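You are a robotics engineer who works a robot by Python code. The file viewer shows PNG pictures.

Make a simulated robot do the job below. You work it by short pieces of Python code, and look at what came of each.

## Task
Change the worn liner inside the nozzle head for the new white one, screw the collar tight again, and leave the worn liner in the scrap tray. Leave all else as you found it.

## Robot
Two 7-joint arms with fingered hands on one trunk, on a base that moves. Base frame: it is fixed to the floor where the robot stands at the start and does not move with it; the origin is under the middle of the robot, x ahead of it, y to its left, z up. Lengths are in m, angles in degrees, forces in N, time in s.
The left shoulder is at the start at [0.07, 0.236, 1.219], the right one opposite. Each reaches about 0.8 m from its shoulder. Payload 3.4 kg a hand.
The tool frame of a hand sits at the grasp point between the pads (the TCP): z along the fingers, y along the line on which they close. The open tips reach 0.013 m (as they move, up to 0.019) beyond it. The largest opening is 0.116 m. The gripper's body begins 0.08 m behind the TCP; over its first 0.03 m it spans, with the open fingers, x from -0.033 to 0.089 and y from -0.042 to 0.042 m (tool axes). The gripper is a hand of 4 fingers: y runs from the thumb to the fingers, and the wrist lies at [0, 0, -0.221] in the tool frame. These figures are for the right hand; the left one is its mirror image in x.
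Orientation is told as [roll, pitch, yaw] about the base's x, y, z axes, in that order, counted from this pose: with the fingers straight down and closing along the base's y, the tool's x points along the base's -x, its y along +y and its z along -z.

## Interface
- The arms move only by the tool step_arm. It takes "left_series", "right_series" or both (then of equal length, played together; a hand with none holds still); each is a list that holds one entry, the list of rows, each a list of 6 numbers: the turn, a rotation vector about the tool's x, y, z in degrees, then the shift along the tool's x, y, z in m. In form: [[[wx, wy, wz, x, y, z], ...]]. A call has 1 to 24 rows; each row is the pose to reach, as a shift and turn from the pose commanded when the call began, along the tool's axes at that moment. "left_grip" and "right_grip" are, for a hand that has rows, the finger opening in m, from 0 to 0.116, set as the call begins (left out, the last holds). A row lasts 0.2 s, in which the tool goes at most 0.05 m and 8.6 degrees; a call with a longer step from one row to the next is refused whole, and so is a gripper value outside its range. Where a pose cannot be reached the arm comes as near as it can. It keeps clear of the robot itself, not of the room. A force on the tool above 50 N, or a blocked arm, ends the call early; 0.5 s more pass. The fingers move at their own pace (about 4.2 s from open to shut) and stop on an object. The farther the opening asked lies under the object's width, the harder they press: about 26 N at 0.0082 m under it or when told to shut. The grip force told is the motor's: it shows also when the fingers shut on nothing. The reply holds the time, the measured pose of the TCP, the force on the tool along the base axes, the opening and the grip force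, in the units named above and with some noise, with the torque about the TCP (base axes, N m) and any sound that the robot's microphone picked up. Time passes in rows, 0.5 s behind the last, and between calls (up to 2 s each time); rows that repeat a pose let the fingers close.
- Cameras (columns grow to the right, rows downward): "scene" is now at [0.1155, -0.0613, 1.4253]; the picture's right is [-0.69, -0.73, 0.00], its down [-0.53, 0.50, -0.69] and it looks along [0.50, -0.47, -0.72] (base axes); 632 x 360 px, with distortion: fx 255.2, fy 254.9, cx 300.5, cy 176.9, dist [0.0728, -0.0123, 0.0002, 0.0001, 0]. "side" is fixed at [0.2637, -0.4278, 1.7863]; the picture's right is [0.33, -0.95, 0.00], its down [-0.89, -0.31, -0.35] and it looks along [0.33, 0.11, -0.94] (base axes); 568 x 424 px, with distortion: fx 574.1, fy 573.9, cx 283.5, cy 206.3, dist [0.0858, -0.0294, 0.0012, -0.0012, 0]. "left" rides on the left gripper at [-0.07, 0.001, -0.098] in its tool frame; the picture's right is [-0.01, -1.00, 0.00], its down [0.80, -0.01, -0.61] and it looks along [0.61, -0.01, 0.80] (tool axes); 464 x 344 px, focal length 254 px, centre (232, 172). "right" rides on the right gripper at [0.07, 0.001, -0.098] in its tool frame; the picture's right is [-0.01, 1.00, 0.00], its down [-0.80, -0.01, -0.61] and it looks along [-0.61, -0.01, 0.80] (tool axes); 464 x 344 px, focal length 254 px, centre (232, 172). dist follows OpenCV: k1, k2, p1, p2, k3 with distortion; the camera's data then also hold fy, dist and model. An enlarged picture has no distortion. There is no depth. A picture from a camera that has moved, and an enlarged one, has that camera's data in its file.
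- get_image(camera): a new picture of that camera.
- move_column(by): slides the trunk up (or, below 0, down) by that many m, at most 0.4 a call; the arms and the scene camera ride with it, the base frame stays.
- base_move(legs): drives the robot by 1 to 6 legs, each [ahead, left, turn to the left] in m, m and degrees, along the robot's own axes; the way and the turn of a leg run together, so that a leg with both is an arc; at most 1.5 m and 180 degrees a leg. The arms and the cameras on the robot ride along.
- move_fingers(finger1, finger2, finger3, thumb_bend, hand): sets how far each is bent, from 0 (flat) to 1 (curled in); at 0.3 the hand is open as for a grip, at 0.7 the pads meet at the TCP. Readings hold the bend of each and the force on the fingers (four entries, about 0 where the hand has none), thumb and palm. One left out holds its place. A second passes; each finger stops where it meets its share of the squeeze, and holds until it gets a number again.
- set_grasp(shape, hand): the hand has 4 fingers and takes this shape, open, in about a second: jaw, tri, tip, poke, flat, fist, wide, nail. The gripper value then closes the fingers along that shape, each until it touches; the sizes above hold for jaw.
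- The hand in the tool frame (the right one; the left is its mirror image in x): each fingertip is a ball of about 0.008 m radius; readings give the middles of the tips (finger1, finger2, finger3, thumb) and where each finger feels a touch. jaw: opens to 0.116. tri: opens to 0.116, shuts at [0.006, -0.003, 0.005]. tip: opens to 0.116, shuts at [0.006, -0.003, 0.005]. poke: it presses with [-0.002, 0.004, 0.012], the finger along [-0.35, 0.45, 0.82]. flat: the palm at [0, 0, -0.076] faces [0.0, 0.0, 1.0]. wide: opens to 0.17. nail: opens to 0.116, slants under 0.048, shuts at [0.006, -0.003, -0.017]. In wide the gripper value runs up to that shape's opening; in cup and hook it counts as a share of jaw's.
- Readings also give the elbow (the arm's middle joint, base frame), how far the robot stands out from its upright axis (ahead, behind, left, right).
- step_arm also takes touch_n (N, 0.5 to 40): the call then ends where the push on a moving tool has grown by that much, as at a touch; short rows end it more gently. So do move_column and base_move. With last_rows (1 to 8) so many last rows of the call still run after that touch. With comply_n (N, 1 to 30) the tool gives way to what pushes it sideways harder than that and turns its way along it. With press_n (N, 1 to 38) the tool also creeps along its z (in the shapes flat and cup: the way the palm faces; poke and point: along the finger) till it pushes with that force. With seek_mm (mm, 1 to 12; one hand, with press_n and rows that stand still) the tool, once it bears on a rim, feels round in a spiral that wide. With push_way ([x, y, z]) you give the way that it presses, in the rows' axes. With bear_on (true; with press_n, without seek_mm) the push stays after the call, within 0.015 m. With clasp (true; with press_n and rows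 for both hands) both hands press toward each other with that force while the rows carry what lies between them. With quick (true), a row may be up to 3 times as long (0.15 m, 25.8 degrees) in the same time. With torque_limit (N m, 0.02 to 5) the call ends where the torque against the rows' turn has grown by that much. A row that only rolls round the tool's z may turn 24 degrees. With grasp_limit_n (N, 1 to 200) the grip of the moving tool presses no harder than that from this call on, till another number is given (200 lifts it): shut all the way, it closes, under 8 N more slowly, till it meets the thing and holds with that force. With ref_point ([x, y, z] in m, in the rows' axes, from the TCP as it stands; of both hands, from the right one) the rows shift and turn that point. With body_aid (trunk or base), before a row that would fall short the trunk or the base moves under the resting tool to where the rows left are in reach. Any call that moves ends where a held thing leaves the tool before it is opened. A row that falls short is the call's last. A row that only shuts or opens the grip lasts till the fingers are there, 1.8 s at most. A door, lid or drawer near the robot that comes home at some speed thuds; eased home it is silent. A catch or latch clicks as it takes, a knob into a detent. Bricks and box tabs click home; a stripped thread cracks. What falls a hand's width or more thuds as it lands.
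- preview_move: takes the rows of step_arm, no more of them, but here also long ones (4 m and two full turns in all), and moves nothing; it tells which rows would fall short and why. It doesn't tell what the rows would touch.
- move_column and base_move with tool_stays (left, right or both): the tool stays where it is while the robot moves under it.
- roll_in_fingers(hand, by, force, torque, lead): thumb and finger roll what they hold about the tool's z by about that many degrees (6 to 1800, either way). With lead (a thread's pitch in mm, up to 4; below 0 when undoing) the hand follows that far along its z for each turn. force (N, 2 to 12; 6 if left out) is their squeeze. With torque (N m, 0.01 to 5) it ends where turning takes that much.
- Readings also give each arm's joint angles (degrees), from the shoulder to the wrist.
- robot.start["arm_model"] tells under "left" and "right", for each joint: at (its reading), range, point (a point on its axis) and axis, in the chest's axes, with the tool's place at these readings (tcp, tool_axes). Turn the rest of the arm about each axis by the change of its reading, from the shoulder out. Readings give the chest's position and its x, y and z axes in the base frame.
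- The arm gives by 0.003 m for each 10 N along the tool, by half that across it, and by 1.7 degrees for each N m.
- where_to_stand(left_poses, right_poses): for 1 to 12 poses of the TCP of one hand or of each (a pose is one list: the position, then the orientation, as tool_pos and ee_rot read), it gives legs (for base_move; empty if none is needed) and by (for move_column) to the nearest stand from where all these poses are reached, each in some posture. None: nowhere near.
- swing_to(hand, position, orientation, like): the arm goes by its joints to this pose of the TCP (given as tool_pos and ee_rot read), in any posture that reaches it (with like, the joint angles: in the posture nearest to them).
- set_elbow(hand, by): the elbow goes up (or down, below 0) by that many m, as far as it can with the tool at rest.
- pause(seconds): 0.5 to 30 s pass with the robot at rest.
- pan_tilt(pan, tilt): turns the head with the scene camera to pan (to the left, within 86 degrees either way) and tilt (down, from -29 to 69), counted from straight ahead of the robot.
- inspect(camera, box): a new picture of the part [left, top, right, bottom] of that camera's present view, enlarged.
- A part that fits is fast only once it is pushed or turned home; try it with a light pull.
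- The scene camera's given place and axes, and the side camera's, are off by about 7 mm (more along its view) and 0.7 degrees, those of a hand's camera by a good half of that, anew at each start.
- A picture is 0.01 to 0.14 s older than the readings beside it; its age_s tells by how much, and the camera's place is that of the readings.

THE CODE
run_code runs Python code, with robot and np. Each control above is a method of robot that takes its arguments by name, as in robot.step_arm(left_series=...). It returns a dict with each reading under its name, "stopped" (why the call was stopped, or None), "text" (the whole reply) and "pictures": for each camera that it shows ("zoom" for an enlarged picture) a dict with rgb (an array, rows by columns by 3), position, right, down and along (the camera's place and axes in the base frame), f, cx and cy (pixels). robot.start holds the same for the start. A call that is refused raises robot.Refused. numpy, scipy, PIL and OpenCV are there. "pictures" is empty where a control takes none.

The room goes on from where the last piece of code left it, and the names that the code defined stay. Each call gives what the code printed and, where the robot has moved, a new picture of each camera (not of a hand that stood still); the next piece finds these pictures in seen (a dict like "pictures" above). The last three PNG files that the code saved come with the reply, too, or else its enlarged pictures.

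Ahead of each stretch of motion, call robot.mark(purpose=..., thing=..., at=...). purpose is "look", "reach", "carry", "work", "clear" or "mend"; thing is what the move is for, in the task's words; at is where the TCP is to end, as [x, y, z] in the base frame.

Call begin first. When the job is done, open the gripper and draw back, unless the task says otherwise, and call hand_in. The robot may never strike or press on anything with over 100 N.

Request:
begin()

```text
The code runs in /workdir/runs/start0.
clock: 0.0
left_tool_pos: [0.4101, -0.0228, 1.1835]
left_ee_rot: [0.2, 0.1, -0.1]
left_force: [0.0, 0.6, 0.2]
left_moment: [0.0, 0.02, 0.01]
left_width: 0.116
left_grasp_force: 0.1
left_shape: jaw
left_bend: [0.3, 0.3, 0.3, 0.3]
left_finger forces: [0.0, 0.0, 0.0, 0.0, 0.0, 0.0]
left_fingertips: [[-0.019, 0.0656, 0.0054], [0.0186, 0.0658, 0.0043], [0.0203, -0.0659, 0.0052], [-0.0182, -0.0663, 0.0051]]
left_joint angles: [106.0, 9.6, -74.6, 85.0, -75.1, 108.8, -10.0]
left_elbow: [0.3312, 0.2572, 1.3021]
right_tool_pos: [0.3477, -0.3768, 1.1003]
right_ee_rot: [0.0, 0.0, 0.0]
right_force: [0.4, 0.1, 0.3]
right_moment: [-0.01, 0.0, -0.02]
right_width: 0.1159
right_grasp_force: 0.1
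right_shape: jaw
right_bend: [0.3, 0.3, 0.3, 0.3]
right_finger forces: [0.0, 0.1, 0.0, 0.1, 0.0, 0.0]
right_fingertips: [[0.019, 0.0664, 0.0055], [-0.0193, 0.0656, 0.0047], [-0.0191, -0.0665, 0.0046], [0.0188, -0.0661, 0.0049]]
right_joint angles: [24.0, 104.6, -9.7, 123.6, -70.6, 94.6, 120.1]
right_elbow: [0.0709, -0.5047, 1.2872]
trunk travel left (down, up): [-0.725, 0.215]
robot x, y, heading: [0.0004, -0.0039, 0.2]
stands out: [0.507, 0.263, 0.318, 0.576]
chest position: [0.0024, -0.0021, 1.2191]
chest axes: [[1.0, 0.0, -0.0022], [0.0, 1.0, 0.0015], [0.0022, -0.0015, 1.0]]
head pan, tilt: [-43.5, 46.3]
at 0 s; pictures: scene, right, left, side
```

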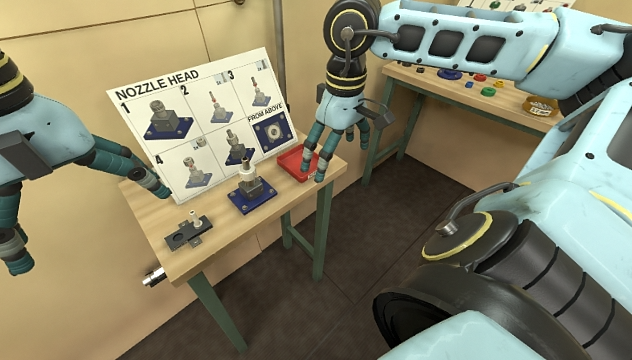

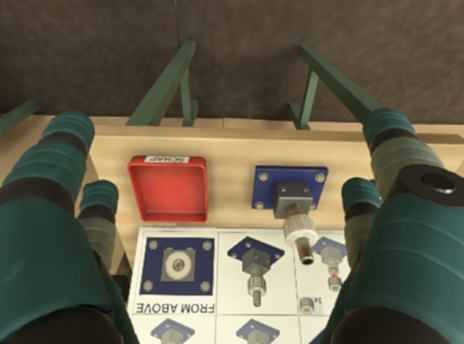

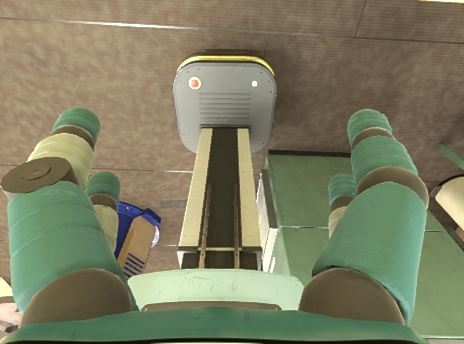

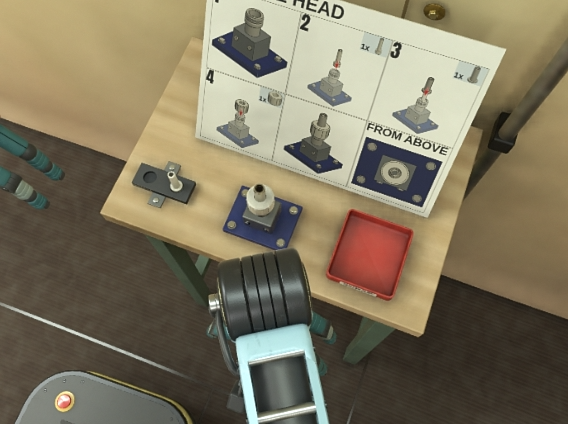

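```python
from PIL import Image
import os
print(os.getcwd())
def save(p,name,scale=1):
    im=Image.fromarray(np.asarray(p['rgb']).astype('uint8'))
    if scale!=1: im=im.resize((int(im.width*scale),int(im.height*scale)),Image.LANCZOS)
    im.save(name)
def insp(cam,box,name,scale=1):
    r=robot.inspect(camera=cam,box=box)
    p=r['pictures']['zoom']; save(p,name,scale)
    return p
z1=insp('side',[190,0,360,130],'a.png')
z2=insp('side',[340,10,510,140],'b.png')
z3=insp('side',[190,60,360,190],'c.png')
print({k:(v if k!='rgb' else v.shape) for k,v in z1.items()})
print(robot.start.keys())
print(robot.start['arm_model'])
```

```text
/workdir/runs/start0
{'position': array([ 0.2637, -0.4278,  1.7863]), 'right': array([ 0.3259, -0.9454,  0.    ]), 'down': array([-0.8868, -0.3057, -0.3466]), 'along': array([ 0.3277,  0.113 , -0.938 ]), 'f': 1883.2, 'cx': 311.4, 'cy': 670.6, 'age_s': 0.019, 'rgb': (421, 568, 3)}
dict_keys(['stopped', 'text', 'clock', 'left_tool_pos', 'left_ee_rot', 'left_force', 'left_moment', 'left_width', 'left_grasp_force', 'left_shape', 'left_bend', 'left_finger forces', 'left_fingertips', 'left_joint angles', 'left_elbow', 'right_tool_pos', 'right_ee_rot', 'right_force', 'right_moment', 'right_width', 'right_grasp_force', 'right_shape', 'right_bend', 'right_finger forces', 'right_fingertips', 'right_joint angles', 'right_elbow', 'trunk travel left (down, up)', 'robot x, y, heading', 'stands out', 'chest position', 'chest axes', 'head pan, tilt', 'pictures', 'arm_model'])
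{'left': {'at': [106.02, 9.65, -74.58, 85.03, -75.06, 108.78, -9.98], 'range': [[-66.0, 170.0], [-23.0, 147.0], [-147.0, 147.0], [2.0, 144.0], [-164.0, 164.0], [-115.0, 115.0], [-172.0, 172.0]], 'point': [[0.0673, 0.171, 0.0], [0.0673, 0.2379, -0.0001], [0.145, 0.2517, 0.0224], [0.3286, 0.2567, 0.0834], [0.3713, 0.1733, 0.122], [0.405, -0.019, 0.189], [0.4052, -0.0191, 0.134]], 'axis': [[0.0, -1.0, 0.0015], [-0.2781, 0.0015, 0.9606], [-0.947, -0.168, -0.2739], [0.3109, -0.2635, -0.9132], [-0.1631, 0.9318, -0.3244], [0.9848, 0.1734, 0.003], [-0.0034, 0.0021, 1.0]], 'slides': [False, False, False, False, False, False, False], 'tcp': [0.4057, -0.0194, -0.0325], 'tool_axes': [[-1.0, 0.0, -0.0034], [0.0, 1.0, -0.0021], [0.0034, -0.0021, -1.0]]}, 'right': {'at': [23.95, 104.63, -9.67, 123.58, -70.64, 94.63, 120.07], 'range': [[-66.0, 170.0], [-23.0, 147.0], [-147.0, 147.0], [2.0, 144.0], [-164.0, 164.0], [-115.0, 115.0], [-172.0, 172.0]], 'point': [[0.0673, -0.1673, 0.0005], [0.0673, -0.2342, 0.0006], [0.0589, -0.3136, 0.0196], [0.0668, -0.5, 0.0714], [0.1634, -0.4752, 0.089], [0.3413, -0.372, 0.1061], [0.3416, -0.3721, 0.0511]], 'axis': [[0.0, -1.0, 0.0015], [-0.913, -0.0006, -0.4079], [-0.1031, -0.9672, 0.2321], [-0.2357, 0.2505, 0.939], [0.8621, 0.4999, 0.0831], [-0.5013, 0.8653, -0.0036], [0.0039, -0.002, -1.0]], 'slides': [False, False, False, False, False, False, False], 'tcp': [0.3422, -0.3725, -0.1153], 'tool_axes': [[-1.0, -0.0003, -0.0039], [-0.0003, 1.0, -0.002], [0.0039, -0.002, -1.0]]}}
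at 0 s; pictures: a.png, b.png, c.png
```

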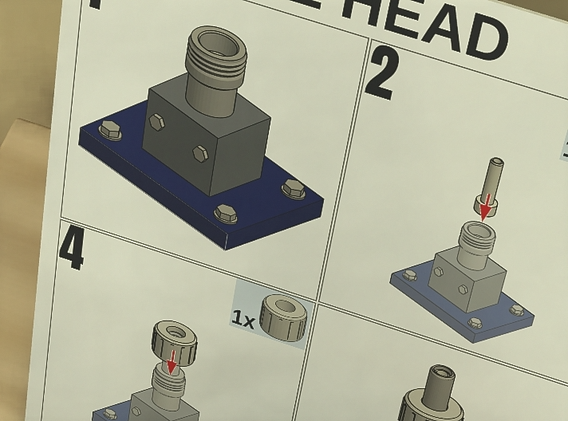

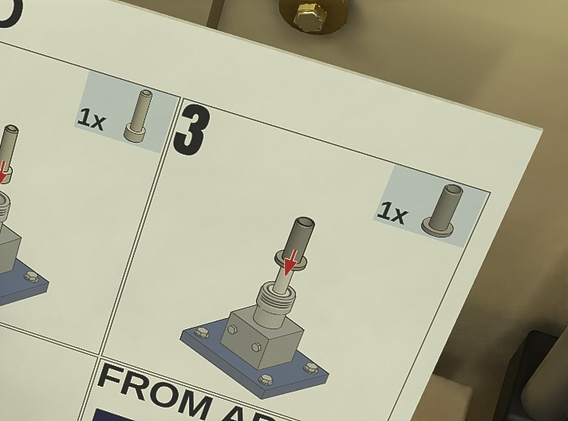

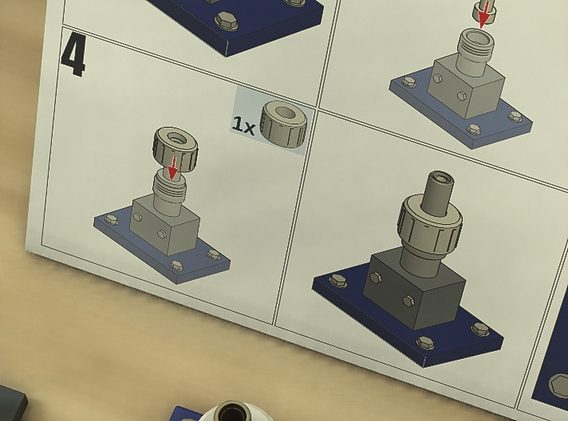

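```python
z1=insp('side',[215,175,310,255],'a.png',1.5)
z2=insp('side',[120,145,215,220],'b.png',1.5)
z3=insp('side',[100,130,440,340],'c.png',1.5)
```

```text
at 0 s; pictures: a.png, b.png, c.png
```

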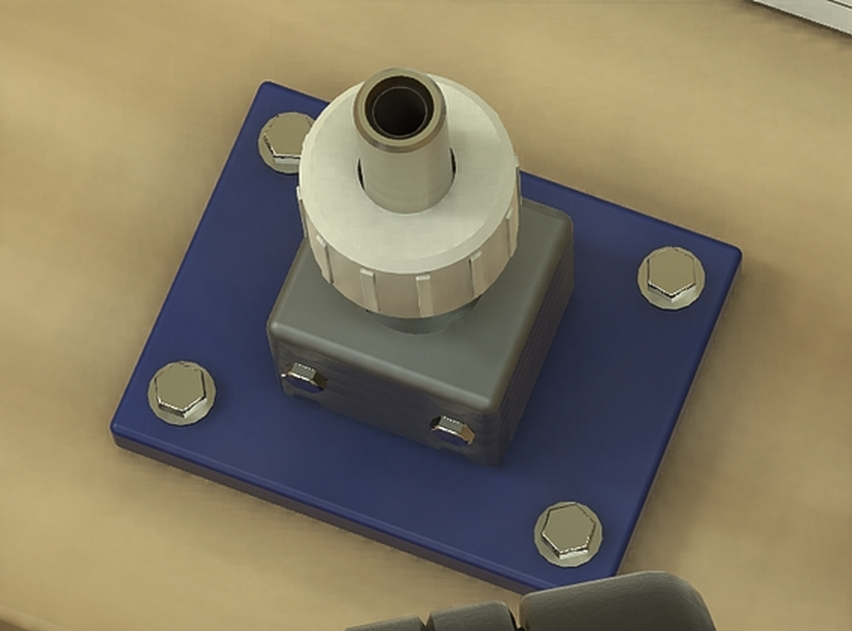

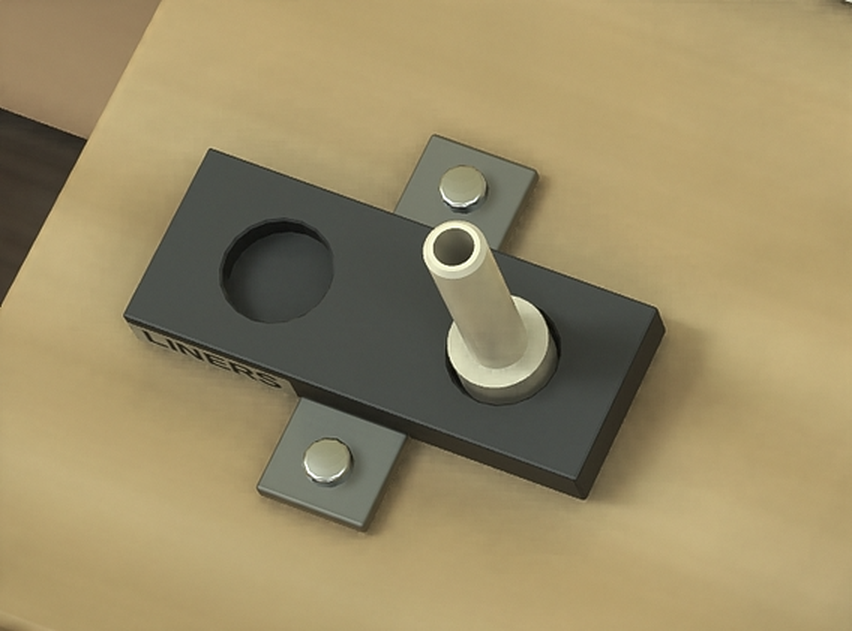

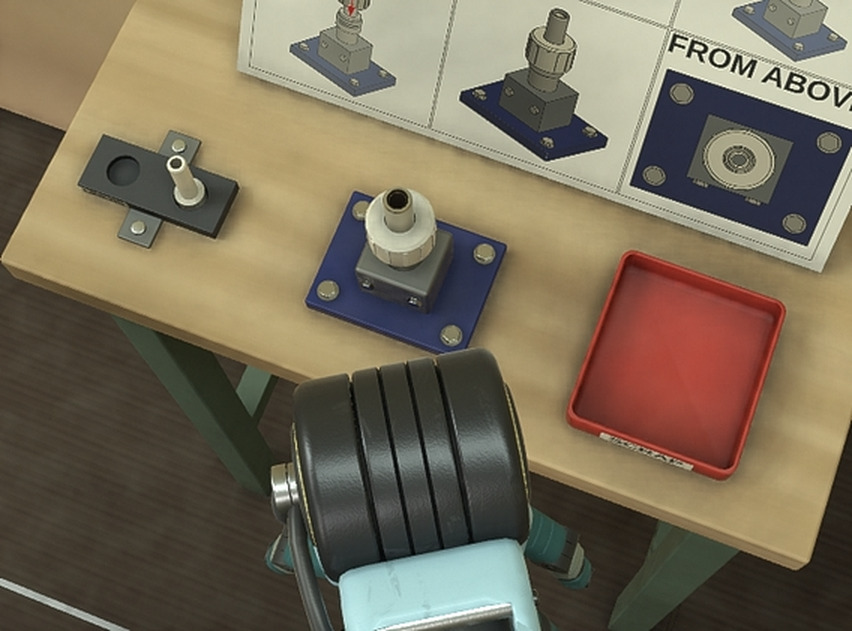

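```python
s1=insp('scene',[200,150,305,220],'a.png',1.5)
s2=insp('scene',[140,195,245,260],'b.png',1.5)
s3=insp('right',[240,160,350,275],'c.png',1.5)
```

```text
at 0 s; pictures: a.png, b.png, c.png
```

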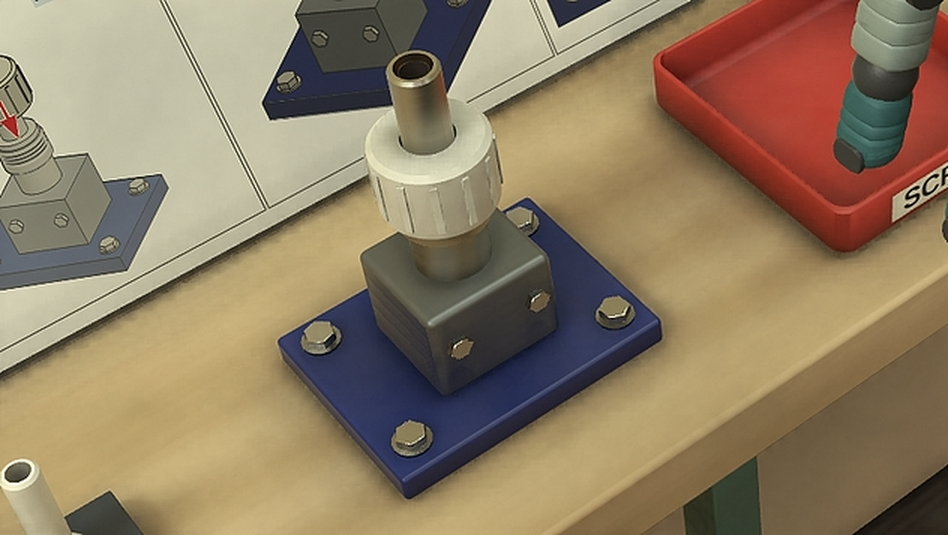

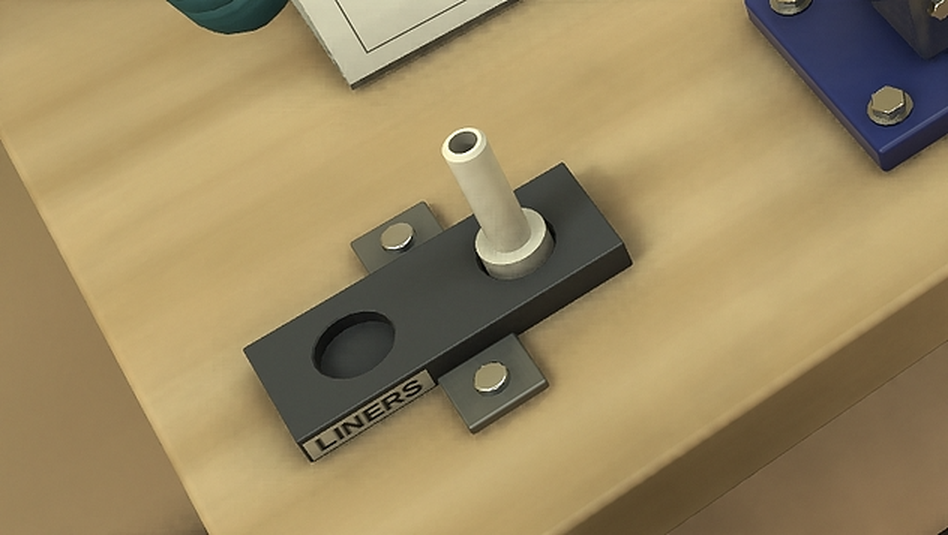

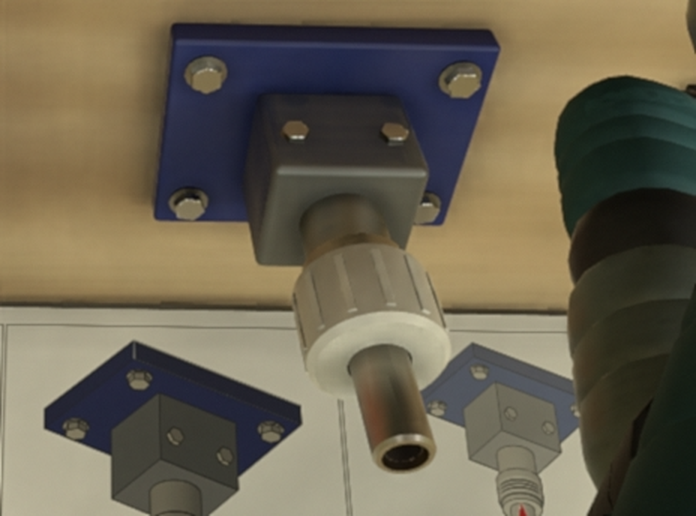

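```python
def ray(p,u,v,s=1.0):
    u=(u+0.5)/s-0.5 if s!=1 else u; v=(v+0.5)/s-0.5 if s!=1 else v
    d=np.array(p['along'])+np.array(p['right'])*(u-p['cx'])/p['f']+np.array(p['down'])*(v-p['cy'])/p['f']
    return np.array(p['position'],float),d/np.linalg.norm(d)
def tri(rays):
    A=np.zeros((3,3));b=np.zeros(3)
    for o,d in rays:
        M=np.eye(3)-np.outer(d,d);A+=M;b+=M@o
    x=np.linalg.solve(A,b)
    return x,[round(float(np.linalg.norm(np.cross(x-o,d)))*1000,1) for o,d in rays]
def onz(r,z):
    o,d=r; return o+d*(z-o[2])/d[2]
def proj(p,X,s=1.0):
    d=np.array(X)-np.array(p['position']); z=d@np.array(p['along'])
    u=p['cx']+p['f']*(d@np.array(p['right']))/z; v=p['cy']+p['f']*(d@np.array(p['down']))/z
    return np.array([(u+0.5)*s-0.5,(v+0.5)*s-0.5])
np.set_printoptions(precision=4,suppress=True)
S=1.5
pts={
'sleeve top':[(z1,400,108),(s1,413,68),(s3,405,455)],
'bolt near-left(+y)':[(z1,181,388),(s1,410,435),(s3,462,82)],
'bolt near-right':[(z1,568,529),(s1,615,309),(s3,205,77)],
'bolt far-right':[(z1,672,273),(s1,521,218),(s3,188,206)],
'bolt far-left':[(z1,290,138),(s1,319,334)],
'side bolt L':[(z1,303,378),(s1,462,349),(s3,395,131)],
'side bolt R':[(z1,452,432),(s1,541,301),(s3,296,130)],
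'collar top':[(z1,408,172),(s1,430,143),(s3,379,355)],
'liner top':[(z2,454,245),(s2,463,142)],
'liner flange top':[(z2,497,341),(s2,510,236)],
'hole2':[(z2,277,270),(s2,354,345)],
'holder bolt near':[(z2,327,459),(s2,491,376)],
'holder bolt far':[(z2,463,186),(s2,397,236)],
'holder corner bottom':[(z2,586,498),(s2,632,263)],
'holder corner top':[(z2,576,480),(s2,622,241)],
'holder corner top2':[(z2,210,150),(s2,244,349)],
'plate corner top':[(z1,112,428),(s1,407,484),(s3,498,46)],
}
for k,v in pts.items():
    rs=[ray(p,a,b,S) for p,a,b in v]
    print(k,*tri(rs))
    if len(rs)==3: print('      side+scene',*tri(rs[:2]),' scene+right',*tri(rs[1:]),' side+right',*tri([rs[0],rs[2]]))
print(s3['position'],s3['along'])
```

```text
sleeve top [ 0.5501 -0.2861  1.0088] [5.6, 9.0, 9.0]
      side+scene [ 0.5568 -0.2882  0.9907] [0.5, 0.5]  scene+right [ 0.5474 -0.2829  1.0116] [8.4, 8.4]  side+right [ 0.5433 -0.2915  1.0241] [3.0, 3.0]
bolt near-left(+y) [ 0.5238 -0.2407  0.8792] [6.3, 7.6, 9.1]
      side+scene [ 0.5286 -0.2427  0.8599] [0.7, 0.7]  scene+right [ 0.5228 -0.2374  0.8817] [7.7, 7.7]  side+right [ 0.5134 -0.2499  0.907 ] [2.9, 2.9]
bolt near-right [ 0.5221 -0.3297  0.8767] [4.5, 7.8, 9.3]
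      side+scene [ 0.5246 -0.3326  0.861 ] [0.4, 0.4]  scene+right [ 0.5208 -0.3271  0.8796] [8.2, 8.2]  side+right [ 0.513  -0.3336  0.9026] [3.1, 3.1]
bolt far-right [ 0.5816 -0.3322  0.88  ] [4.6, 8.7, 9.6]
      side+scene [ 0.5863 -0.3351  0.862 ] [0.4, 0.4]  scene+right [ 0.5791 -0.3293  0.8836] [8.8, 8.8]  side+right [ 0.5723 -0.3359  0.9027] [3.1, 3.1]
bolt far-left [ 0.5902 -0.2449  0.861 ] [0.8, 0.8]
side bolt L [ 0.5274 -0.2685  0.9006] [5.7, 8.1, 9.2]
      side+scene [ 0.5322 -0.271   0.8819] [0.0, 0.0]  scene+right [ 0.5253 -0.2654  0.904 ] [8.1, 8.1]  side+right [ 0.5184 -0.2754  0.9251] [3.2, 3.2]
side bolt R [ 0.5264 -0.3019  0.9005] [5.3, 8.2, 9.4]
      side+scene [ 0.5306 -0.305   0.8826] [0.4, 0.4]  scene+right [ 0.5238 -0.2987  0.9045] [8.3, 8.3]  side+right [ 0.518  -0.307   0.9243] [3.5, 3.5]
collar top [ 0.5507 -0.286   0.9747] [5.7, 8.9, 9.2]
      side+scene [ 0.5571 -0.2885  0.9559] [0.1, 0.1]  scene+right [ 0.5476 -0.2827  0.9781] [8.5, 8.5]  side+right [ 0.5434 -0.2914  0.9922] [3.3, 3.3]
liner top [ 0.5638 -0.1268  0.9116] [1.8, 1.8]
liner flange top [ 0.5639 -0.1266  0.8619] [1.9, 1.9]
hole2 [ 0.5663 -0.0741  0.8546] [2.3, 2.3]
holder bolt near [ 0.5321 -0.0993  0.8492] [1.9, 1.9]
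holder bolt far [ 0.5983 -0.1019  0.8497] [2.1, 2.1]
holder corner bottom [ 0.5432 -0.1519  0.8429] [1.5, 1.5]
holder corner top [ 0.5426 -0.152   0.856 ] [1.8, 1.8]
holder corner top2 [ 0.587  -0.0496  0.8554] [2.7, 2.7]
plate corner top [ 0.5118 -0.2292  0.8738] [6.0, 8.1, 9.4]
      side+scene [ 0.5165 -0.2311  0.8537] [0.1, 0.1]  scene+right [ 0.5105 -0.2261  0.8766] [8.2, 8.2]  side+right [ 0.5019 -0.2391  0.903 ] [2.6, 2.6]
[ 0.2783 -0.3753  1.1974] [ 0.6061 -0.0032 -0.7954]
at 0 s; pictures: none, as the robot has not moved
```

```python
f1=insp('scene',[285,125,375,190],'a.png',1.5)
f2=insp('right',[100,140,230,240],'b.png',1.5)
f3=insp('side',[0,130,100,215],'c.png',1.5)
from scipy.spatial.transform import Rotation as Rot
R0=np.diag([-1.,1,-1])
def Rtool(e): return Rot.from_euler('xyz',e,degrees=True).as_matrix()@R0
st=robot.start
for h,p in (('right',f1),('left',f3)):
    for t in st[h+'_fingertips']:
        X=np.array(st[h+'_tool_pos'])+Rtool(st[h+'_ee_rot'])@np.array(t)
        print(h,X,proj(p,X,1.5))
r=robot.get_image(camera='right'); print(r['text'])
print({k:(v if k!='rgb' else v.shape) for k,v in r['pictures']['right'].items()})
print({k:(v if k!='rgb' else v.shape) for k,v in st['pictures']['right'].items()})
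print({k:(v if k!='rgb' else v.shape) for k,v in st['pictures']['scene'].items()})
print({k:(v if k!='rgb' else v.shape) for k,v in f1.items()})
print({k:(v if k!='rgb' else v.shape) for k,v in f2.items()})
```

```text
right [ 0.3287 -0.3104  1.0948] [386.0619 390.329 ]
right [ 0.367  -0.3112  1.0956] [267.5283 299.8122]
right [ 0.3668 -0.4433  1.0957] [634.2935  60.3106]
right [ 0.3289 -0.4429  1.0954] [751.9796 128.461 ]
left [0.4292 0.0428 1.1783] [-335.2748   59.8991]
left [0.3916 0.043  1.1795] [-466.3942  262.7146]
left [ 0.3897 -0.0886  1.1781] [297.0832 537.2577]
left [ 0.4282 -0.0891  1.1781] [416.562  316.7495]
taken
{'position': array([ 0.2783, -0.3753,  1.1974]), 'right': array([0.0083, 1.    , 0.0023]), 'down': array([ 0.7953, -0.0081,  0.6062]), 'along': array([ 0.6061, -0.0032, -0.7954]), 'f': 254.2, 'cx': 232.0, 'cy': 172.0, 'age_s': 0.034, 'rgb': (344, 464, 3)}
{'position': array([ 0.2783, -0.3753,  1.1974]), 'right': array([0.0083, 1.    , 0.0023]), 'down': array([ 0.7953, -0.0081,  0.6062]), 'along': array([ 0.6061, -0.0032, -0.7954]), 'f': 254.2, 'cx': 232.0, 'cy': 172.0, 'age_s': 0.034, 'rgb': (344, 464, 3)}
{'position': array([ 0.1155, -0.0613,  1.4253]), 'right': array([-0.6883, -0.7254,  0.0004]), 'down': array([-0.5256,  0.4983, -0.6895]), 'along': array([ 0.5   , -0.4748, -0.7243]), 'f': 255.2, 'cx': 300.5, 'cy': 176.9, 'fy': 254.9, 'dist': array([ 0.0728, -0.0123,  0.0002,  0.0001,  0.    ]), 'model': 'radial', 'age_s': 0.027, 'rgb': (360, 632, 3)}
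{'position': array([ 0.1155, -0.0613,  1.4253]), 'right': array([-0.6883, -0.7254,  0.0004]), 'down': array([-0.5256,  0.4983, -0.6895]), 'along': array([ 0.5   , -0.4748, -0.7243]), 'f': 1405.8, 'cx': 154.8, 'cy': 285.2, 'age_s': 0.027, 'rgb': (357, 632, 3)}
{'position': array([ 0.2783, -0.3753,  1.1974]), 'right': array([0.0083, 1.    , 0.0023]), 'down': array([ 0.7953, -0.0081,  0.6062]), 'along': array([ 0.6061, -0.0032, -0.7954]), 'f': 874.6, 'cx': 462.5, 'cy': 110.1, 'age_s': 0.034, 'rgb': (344, 464, 3)}
at 0 s; pictures: a.png, b.png, c.png
```

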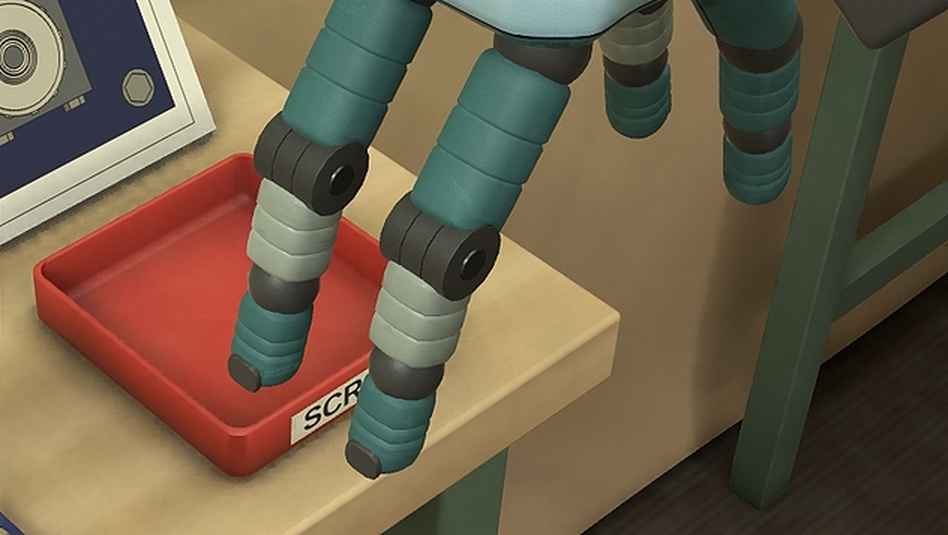

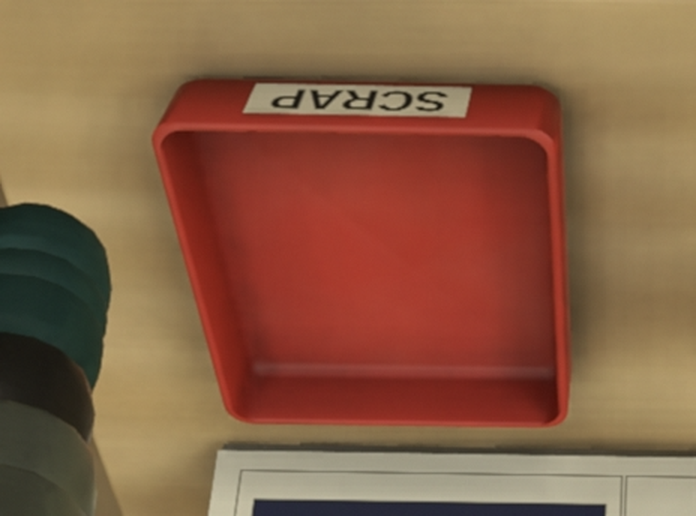

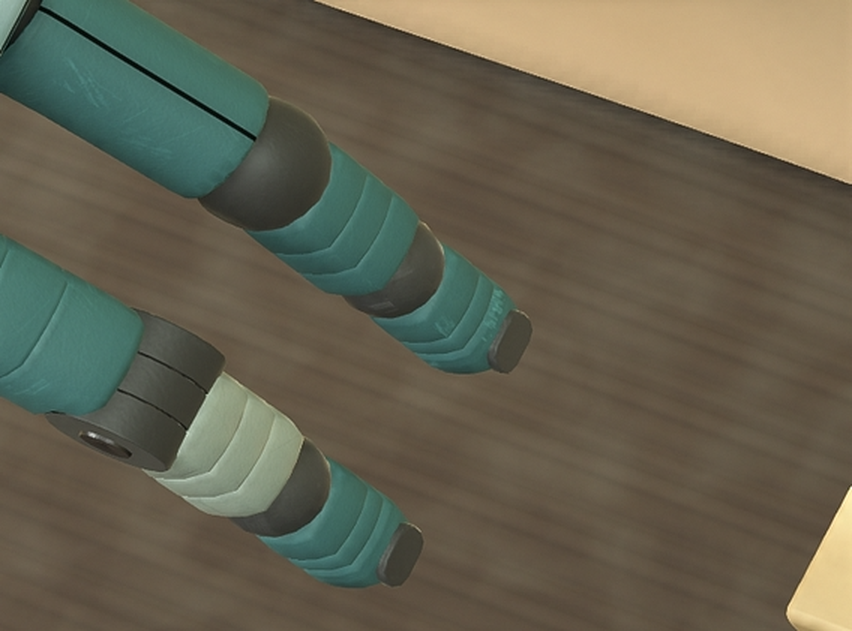

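```python
from scipy.optimize import least_squares
def meta(p,cam,s=1.5):
    q={k:(np.array(v,float) if k in('position','right','down','along') else v) for k,v in p.items() if k!='rgb'}
    q['cam']=cam;q['s']=s;return q
def corr(q,e):
    # e: 3 shift (cam axes) 3 rot (cam axes, rad)
    M=np.array([q['right'],q['down'],q['along']]).T
    U,_,Vt=np.linalg.svd(M);M=U@Vt
    M2=M@Rot.from_rotvec(e[3:]).as_matrix()
    o=dict(q);o['position']=np.array(q['position'])+M@e[:3];o['right'],o['down'],o['along']=M2.T
    return o
camof={id(z1):'side',id(z2):'side',id(s1):'scene',id(s2):'scene',id(s3):'right'}
OBS=[]
for k,v in pts.items():
    for p,a,b in v: OBS.append((k,meta(p,camof[id(p)]),a,b,3.0))
KNOWN=[]
def tipsW(st,h): return [np.array(st[h+'_tool_pos'])+Rtool(st[h+'_ee_rot'])@np.array(t) for t in st[h+'_fingertips']]
for X,uv in zip(tipsW(st,'right'),[(386,440),(268,355),(636,108),(756,175)]): KNOWN.append((X,meta(f1,'scene'),*uv,6.0))
for X,uv in zip(tipsW(st,'left')[2:],[(365,545),(478,332)]): KNOWN.append((X,meta(f3,'side'),*uv,12.0))
for X in tipsW(st,'right'): print(proj(st['pictures']['right'],X))
g1=insp('right',[20,90,160,230],'a.png',1.5)
g2=insp('right',[310,90,450,230],'b.png',1.5)
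g3=insp('side',[190,280,350,370],'c.png',1.5)
for X in tipsW(st,'right'): print(proj(g1,X,1.5),proj(g2,X,1.5),proj(g3,X,1.5))
```

```text
[379.7825 120.5943]
[354.0704 187.7075]
[104.6651 189.5145]
[ 79.0144 124.2474]
[1400.1665  113.0047] [385.8665 113.0047] [ 94.2545 342.0544]
[1305.3845  360.4022] [291.0845 360.4022] [159.4901 180.9161]
[386.0089 367.0632] [-628.2911  367.0632] [715.2444 374.7733]
[291.4538 126.471 ] [-722.8462  126.471 ] [660.705  541.5758]
at 0 s; pictures: a.png, b.png, c.png
```

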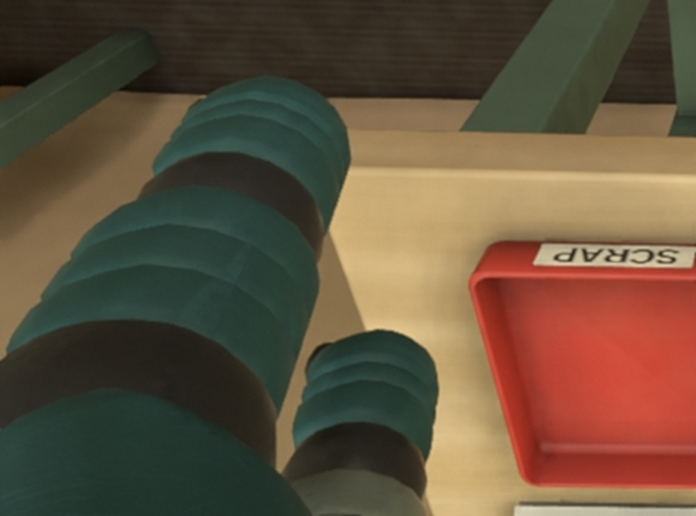

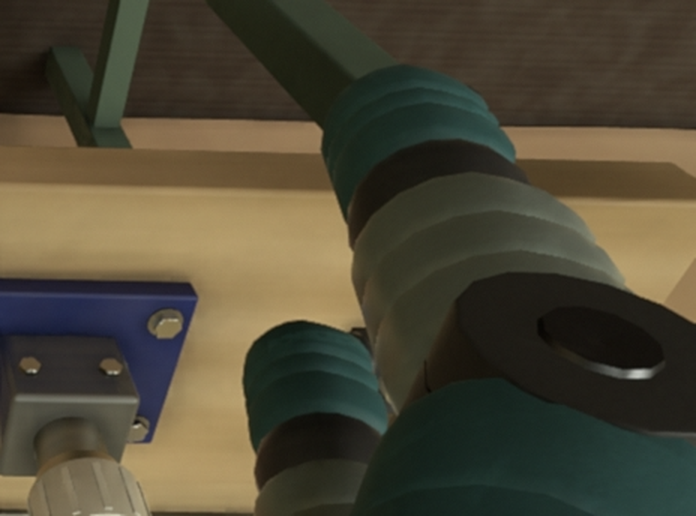

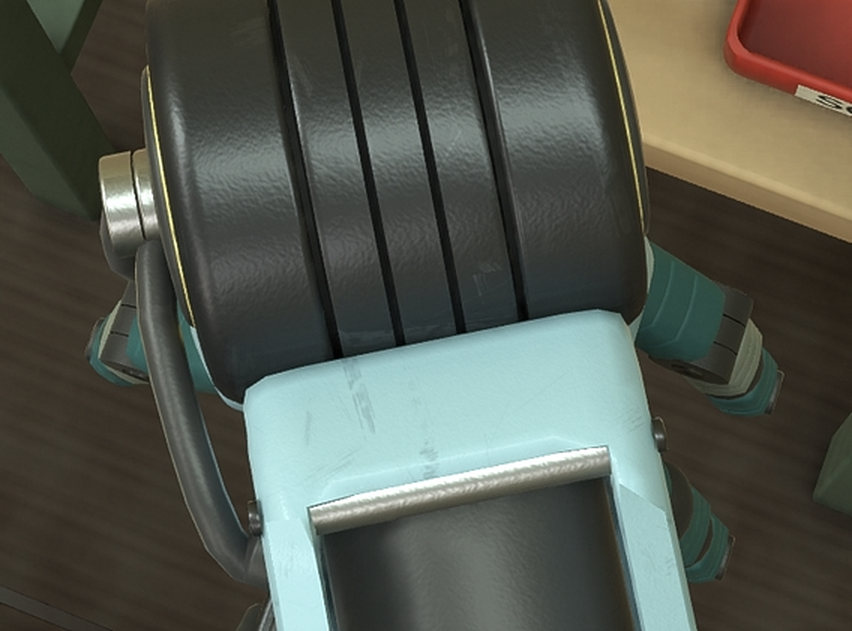

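```python
T=tipsW(st,'right')
KNOWN+= [(T[2],meta(g3,'side'),748,386,8.0),(T[3],meta(g3,'side'),697,552,8.0),(T[0],meta(g3,'side'),123,351,10.0)]
KNOWN+= [(T[3],meta(g1,'right'),272,155,15.0),(T[2],meta(g1,'right'),376,390,12.0),(T[0],meta(g2,'right'),398,142,15.0),(T[1],meta(g2,'right'),305,381,12.0)]
VERT=[('sleeve top','collar top'),('liner top','liner flange top'),('holder corner bottom','holder corner top')]
LEVEL=[('bolt near-left(+y)','bolt near-right'),('bolt near-right','bolt far-right'),('bolt far-left','bolt far-right'),('side bolt L','side bolt R'),('holder bolt near','holder bolt far'),('holder corner top','holder corner top2')]
CAMS=['side','scene','right']
def BA(show=True):
    global E,P
    names=sorted({o[0] for o in OBS if sum(1 for q in OBS if q[0]==o[0])>1})
    x0=np.concatenate([np.zeros(18)]+[tri([ray(o[1],o[2],o[3],o[1]['s']) for o in OBS if o[0]==n])[0] for n in names])
    def un(x): return {c:x[6*i:6*i+6] for i,c in enumerate(CAMS)},{n:x[18+3*i:21+3*i] for i,n in enumerate(names)}
    def res(x):
        E,P=un(x);r=[]
        for n,q,u,v,sg in OBS:
            if n in P: r+=list((proj(corr(q,E[q['cam']]),P[n],q['s'])-[u,v])/sg)
        for X,q,u,v,sg in KNOWN: r+=list((proj(corr(q,E[q['cam']]),X,q['s'])-[u,v])/sg)
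        for a,b in VERT: r+=list((P[a]-P[b])[:2]/0.0005)
        for a,b in LEVEL: r.append((P[a]-P[b])[2]/0.0003)
        for c in CAMS:
            k=0.55 if c=='right' else 1
            r+=list(E[c]/(k*np.array([.005,.005,.008,.008,.008,.008])))
        return np.array(r)
    s=least_squares(res,x0,x_scale=0.01,loss='soft_l1',f_scale=2)
    E,P=un(s.x)
    sd=np.sqrt(np.diag(np.linalg.inv(s.jac.T@s.jac)));_,SD=un(sd)
    if show:
        print('cost',s.cost,len(s.fun))
        for c in CAMS: print(c,E[c][:3]*1000,np.degrees(E[c][3:]))
        for n in names: print(n,P[n],(SD[n]*1000).round(1))
BA()
def cr(p,cam,u,v,s=1.5): return ray(corr(meta(p,cam,s),E[cam]),u,v,s)
def cp(p,cam,X,s=1.5): return proj(corr(meta(p,cam,s),E[cam]),X,s)
zt=P['holder corner bottom'][2]
for n,uv in {'tbl near left':(2,260),'tbl near right':(810,563),'sheet BL':(239,72),'sheet BR':(822,270)}.items(): print(n,onz(cr(z3,'side',*uv),zt))
for uv in [(626,250),(788,303),(734,477),(566,417)]: print('tray',onz(cr(z3,'side',*uv),zt+0.025))
def dia(p,cam,X,px,s=1.5):
    q=corr(meta(p,cam,s),E[cam]);return px/s/q['f']*((X-q['position'])@q['along'])
print('collar',dia(z1,'side',P['collar top'],219),'sleeve',dia(z1,'side',P['sleeve top'],93),'sleeve bore',dia(z1,'side',P['sleeve top'],68),'collar hole',dia(z1,'side',P['collar top'],97))
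print('liner',dia(z2,'side',P['liner top'],64),'flange',dia(z2,'side',P['liner flange top'],103),'pocket',dia(z2,'side',P['hole2'],115))
```

```text
cost 9.010904176228507 140
side [-4.9251 -0.9379 -4.4307] [ 0.0813 -0.1568  0.0796]
scene [ 1.3633 -5.4397  3.3318] [ 0.7377 -0.1807 -0.1645]
right [ 0.0065 -3.0347  2.3446] [ 0.0574  0.1941 -0.0276]
bolt far-left [ 0.5776 -0.2438  0.8949] [2.4 1.3 3.1]
bolt far-right [ 0.5749 -0.3306  0.8949] [2.3 1.2 3.1]
bolt near-left(+y) [ 0.5177 -0.2418  0.8949] [2.  1.2 3.1]
bolt near-right [ 0.5148 -0.3282  0.8949] [2.  1.1 3.1]
collar top [ 0.5467 -0.2854  0.9842] [1.8 1.  2.2]
holder bolt far [ 0.5842 -0.1067  0.8856] [2.8 2.  4. ]
holder bolt near [ 0.5202 -0.1043  0.8856] [2.4 1.9 4. ]
holder corner bottom [ 0.5309 -0.1547  0.8798] [2.4 1.6 3.9]
holder corner top [ 0.5309 -0.1546  0.891 ] [2.4 1.6 3.9]
holder corner top2 [ 0.573  -0.0566  0.891 ] [2.8 2.3 3.9]
hole2 [ 0.5532 -0.0801  0.8905] [2.7 2.2 4.3]
liner flange top [ 0.5514 -0.1302  0.8966] [2.4 1.7 3.7]
liner top [ 0.5515 -0.1302  0.9435] [2.4 1.7 3.4]
plate corner top [ 0.5062 -0.2304  0.8894] [2.  1.3 3.3]
side bolt L [ 0.5217 -0.2687  0.9152] [2.  1.1 2.8]
side bolt R [ 0.5207 -0.3013  0.9152] [1.9 1.1 2.8]
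sleeve top [ 0.5467 -0.2854  1.0168] [1.7 0.9 2. ]
tbl near left [ 0.4706 -0.0254  0.8798]
tbl near right [ 0.4518 -0.5848  0.8798]
sheet BL [ 0.6521 -0.1227  0.8798]
sheet BR [ 0.6414 -0.5451  0.8798]
tray [ 0.603  -0.4178  0.9048]
tray [ 0.602  -0.5266  0.9048]
tray [ 0.4821 -0.5234  0.9048]
tray [ 0.4845 -0.4144  0.9048]
collar 0.04177906656901634 sleeve 0.01711542350935827 sleeve bore 0.012514503211143682 collar hole 0.01850488336618532
liner 0.012191965316868565 flange 0.02055580168764979 pocket 0.023237737511893557
at 0 s; pictures: none, as the robot has not moved
```

```python
import cv2
def rawray(cam,u,v,p=None):
    p=p or st['pictures'][cam]
    K=np.array([[p['f'],0,p['cx']],[0,p.get('fy',p['f']),p['cy']],[0,0,1]])
    x,y=cv2.undistortPoints(np.array([[[u,v]]],float),K,np.array(p.get('dist',np.zeros(5))))[0,0]
    return cr(p,cam,p['cx']+x*p['f'],p['cy']+y*p['f'],1)
print('sheet top right',tri([rawray('side',506,49),rawray('scene',265,47)]))
# collar height from the scene zoom
A=P['collar top'].copy()
q=corr(meta(s1,'scene'),E['scene']); d=(q['position']-A);d[2]=0;d/=np.linalg.norm(d)
for dz in (0,0.02,0.022,0.024,0.026,0.028): print(dz,cp(s1,'scene',A+d*0.021-[0,0,dz]))
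print('block top',tri([cr(z1,'side',272,328),cr(s1,'scene',432,322),cr(s3,'right',424,174)]))
CMD={'p':np.array(st['right_tool_pos'],float),'R':Rtool(st['right_ee_rot']),'yaw':0.0}
def rows_for(poses):
    out=[];prev=np.zeros(3)
    for p,R in poses:
        rv=Rot.from_matrix(CMD['R'].T@R).as_rotvec(degrees=True)
        n=np.linalg.norm(rv)
        if n>1e-6:
            c=[rv*(n+360*k)/n for k in(-1,0,1)]
            rv=min(c,key=lambda a:np.linalg.norm(a-prev))
        prev=rv
        out.append([float(a) for a in list(rv)+list(CMD['R'].T@(np.array(p)-CMD['p']))])
    return out
H=np.array([0.5467,-0.2854,1.05]);G=np.array([0.5467,-0.2854,0.977])
for y0 in(-30,-45):
    ps=[(H,Rtool([0,0,y0])),(G,Rtool([0,0,y0]))]+[(G,Rtool([0,0,y])) for y in range(y0+20,y0+361,20)]
    r=robot.preview_move(right_series=[rows_for(ps)]);print(r['text']);print(r.keys())
print(robot.where_to_stand(right_poses=[[0.5467,-0.2854,1.09,0,0,0],[0.5515,-0.130,0.93,0,0,0],[0.543,-0.47,0.93,0,0,0],[0.53,-0.38,0.897,0,0,0],[0.53,-0.19,0.897,0,0,0],[0.553,-0.08,0.93,0,0,0]])['text'])
```

```text
sheet top right (array([ 0.7891, -0.5492,  1.1442]), [2.0, 2.0])
0 [437.7451 186.0468]
0.02 [446.6907 229.2442]
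0.022 [447.5633 233.4578]
0.024 [448.432  237.6526]
0.026 [449.2968 241.8288]
0.028 [450.1578 245.9864]
block top (array([ 0.5253, -0.2622,  0.9311]), [0.4, 0.1, 0.4])
right hand would fall short: row 19, 20 (row 19: joint 1, 7 at its end (1 is at the shoulder); short by 0.002 m and 17.0 degrees; another posture of the arm reaches the last pose; with body_aid the robot looks for a place from which the rows are in reach)
right fingertips at the last pose, as now bent (base frame): [[0.561, -0.217, 0.973], [0.594, -0.236, 0.973], [0.528, -0.35, 0.973], [0.495, -0.331, 0.973]]
dict_keys(['stopped', 'text', 'right hand would fall short', 'right fingertips at the last pose, as now bent (base frame)', 'pictures'])
right hand would fall short: row 19, 20 (row 19: joint 1, 7 at its end (1 is at the shoulder); short by 0.001 m and 3.0 degrees; another posture of the arm reaches the last pose; with body_aid the robot looks for a place from which the rows are in reach)
right fingertips at the last pose, as now bent (base frame): [[0.578, -0.223, 0.973], [0.605, -0.25, 0.973], [0.511, -0.343, 0.973], [0.485, -0.317, 0.973]]
dict_keys(['stopped', 'text', 'right hand would fall short', 'right fingertips at the last pose, as now bent (base frame)', 'pictures'])
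legs: [[0.075, 0.0, 0.0]]
by: 0.0
at 0 s; pictures: scene, side
```

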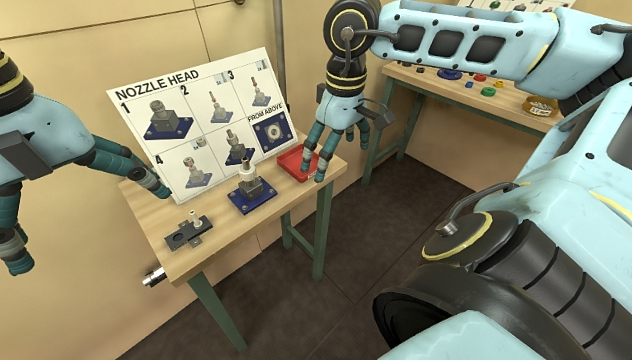

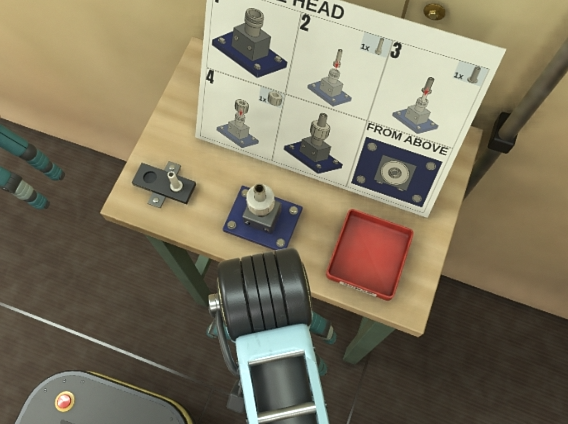

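```python
for nm,p in {'over head':[0.5467,-0.2854,1.09],'liner':[0.5515,-0.130,0.93],'over liner':[0.5515,-0.130,1.0],'tray':[0.535,-0.465,0.93],'park R':[0.53,-0.38,0.897],'park L':[0.53,-0.19,0.897],'park L2':[0.50,-0.19,0.897],'park far':[0.60,-0.19,0.925],'pocket2':[0.553,-0.08,0.93]}.items():
    r=robot.preview_move(right_series=[rows_for([(H,Rtool([0,0,0])),(np.array(p),Rtool([0,0,0]))])]);print(nm,r['text'].split('\n')[0])
    print('   ',robot.where_to_stand(right_poses=[p+[0,0,0]])['text'].replace('\n',' '))
z4=insp('side',[95,20,300,260],'a.png',1.5)
s4=insp('scene',[110,120,360,300],'b.png',1.5)
z5=insp('side',[395,50,495,140],'c.png',1.5)
```

```text
over head every row is in reach
    legs: [[0.075, 0.0, 0.0]] by: 0.0
liner every row is in reach
    legs: [[0.075, 0.0, 0.0]] by: 0.0
over liner every row is in reach
    legs: [[0.075, 0.0, 0.0]] by: 0.0
tray every row is in reach
    legs: [[0.075, 0.0, 0.0]] by: 0.0
park R every row is in reach
    legs: [[0.075, 0.0, 0.0]] by: 0.0
park L every row is in reach
    legs: [] by: -0.1
park L2 every row is in reach
    legs: [] by: 0.0
park far every row is in reach
    legs: [[0.075, 0.0, 0.0]] by: 0.0
pocket2 every row is in reach
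    legs: [[0.075, 0.0, 0.0]] by: 0.0
at 0 s; pictures: scene, side, a.png, b.png, c.png
```

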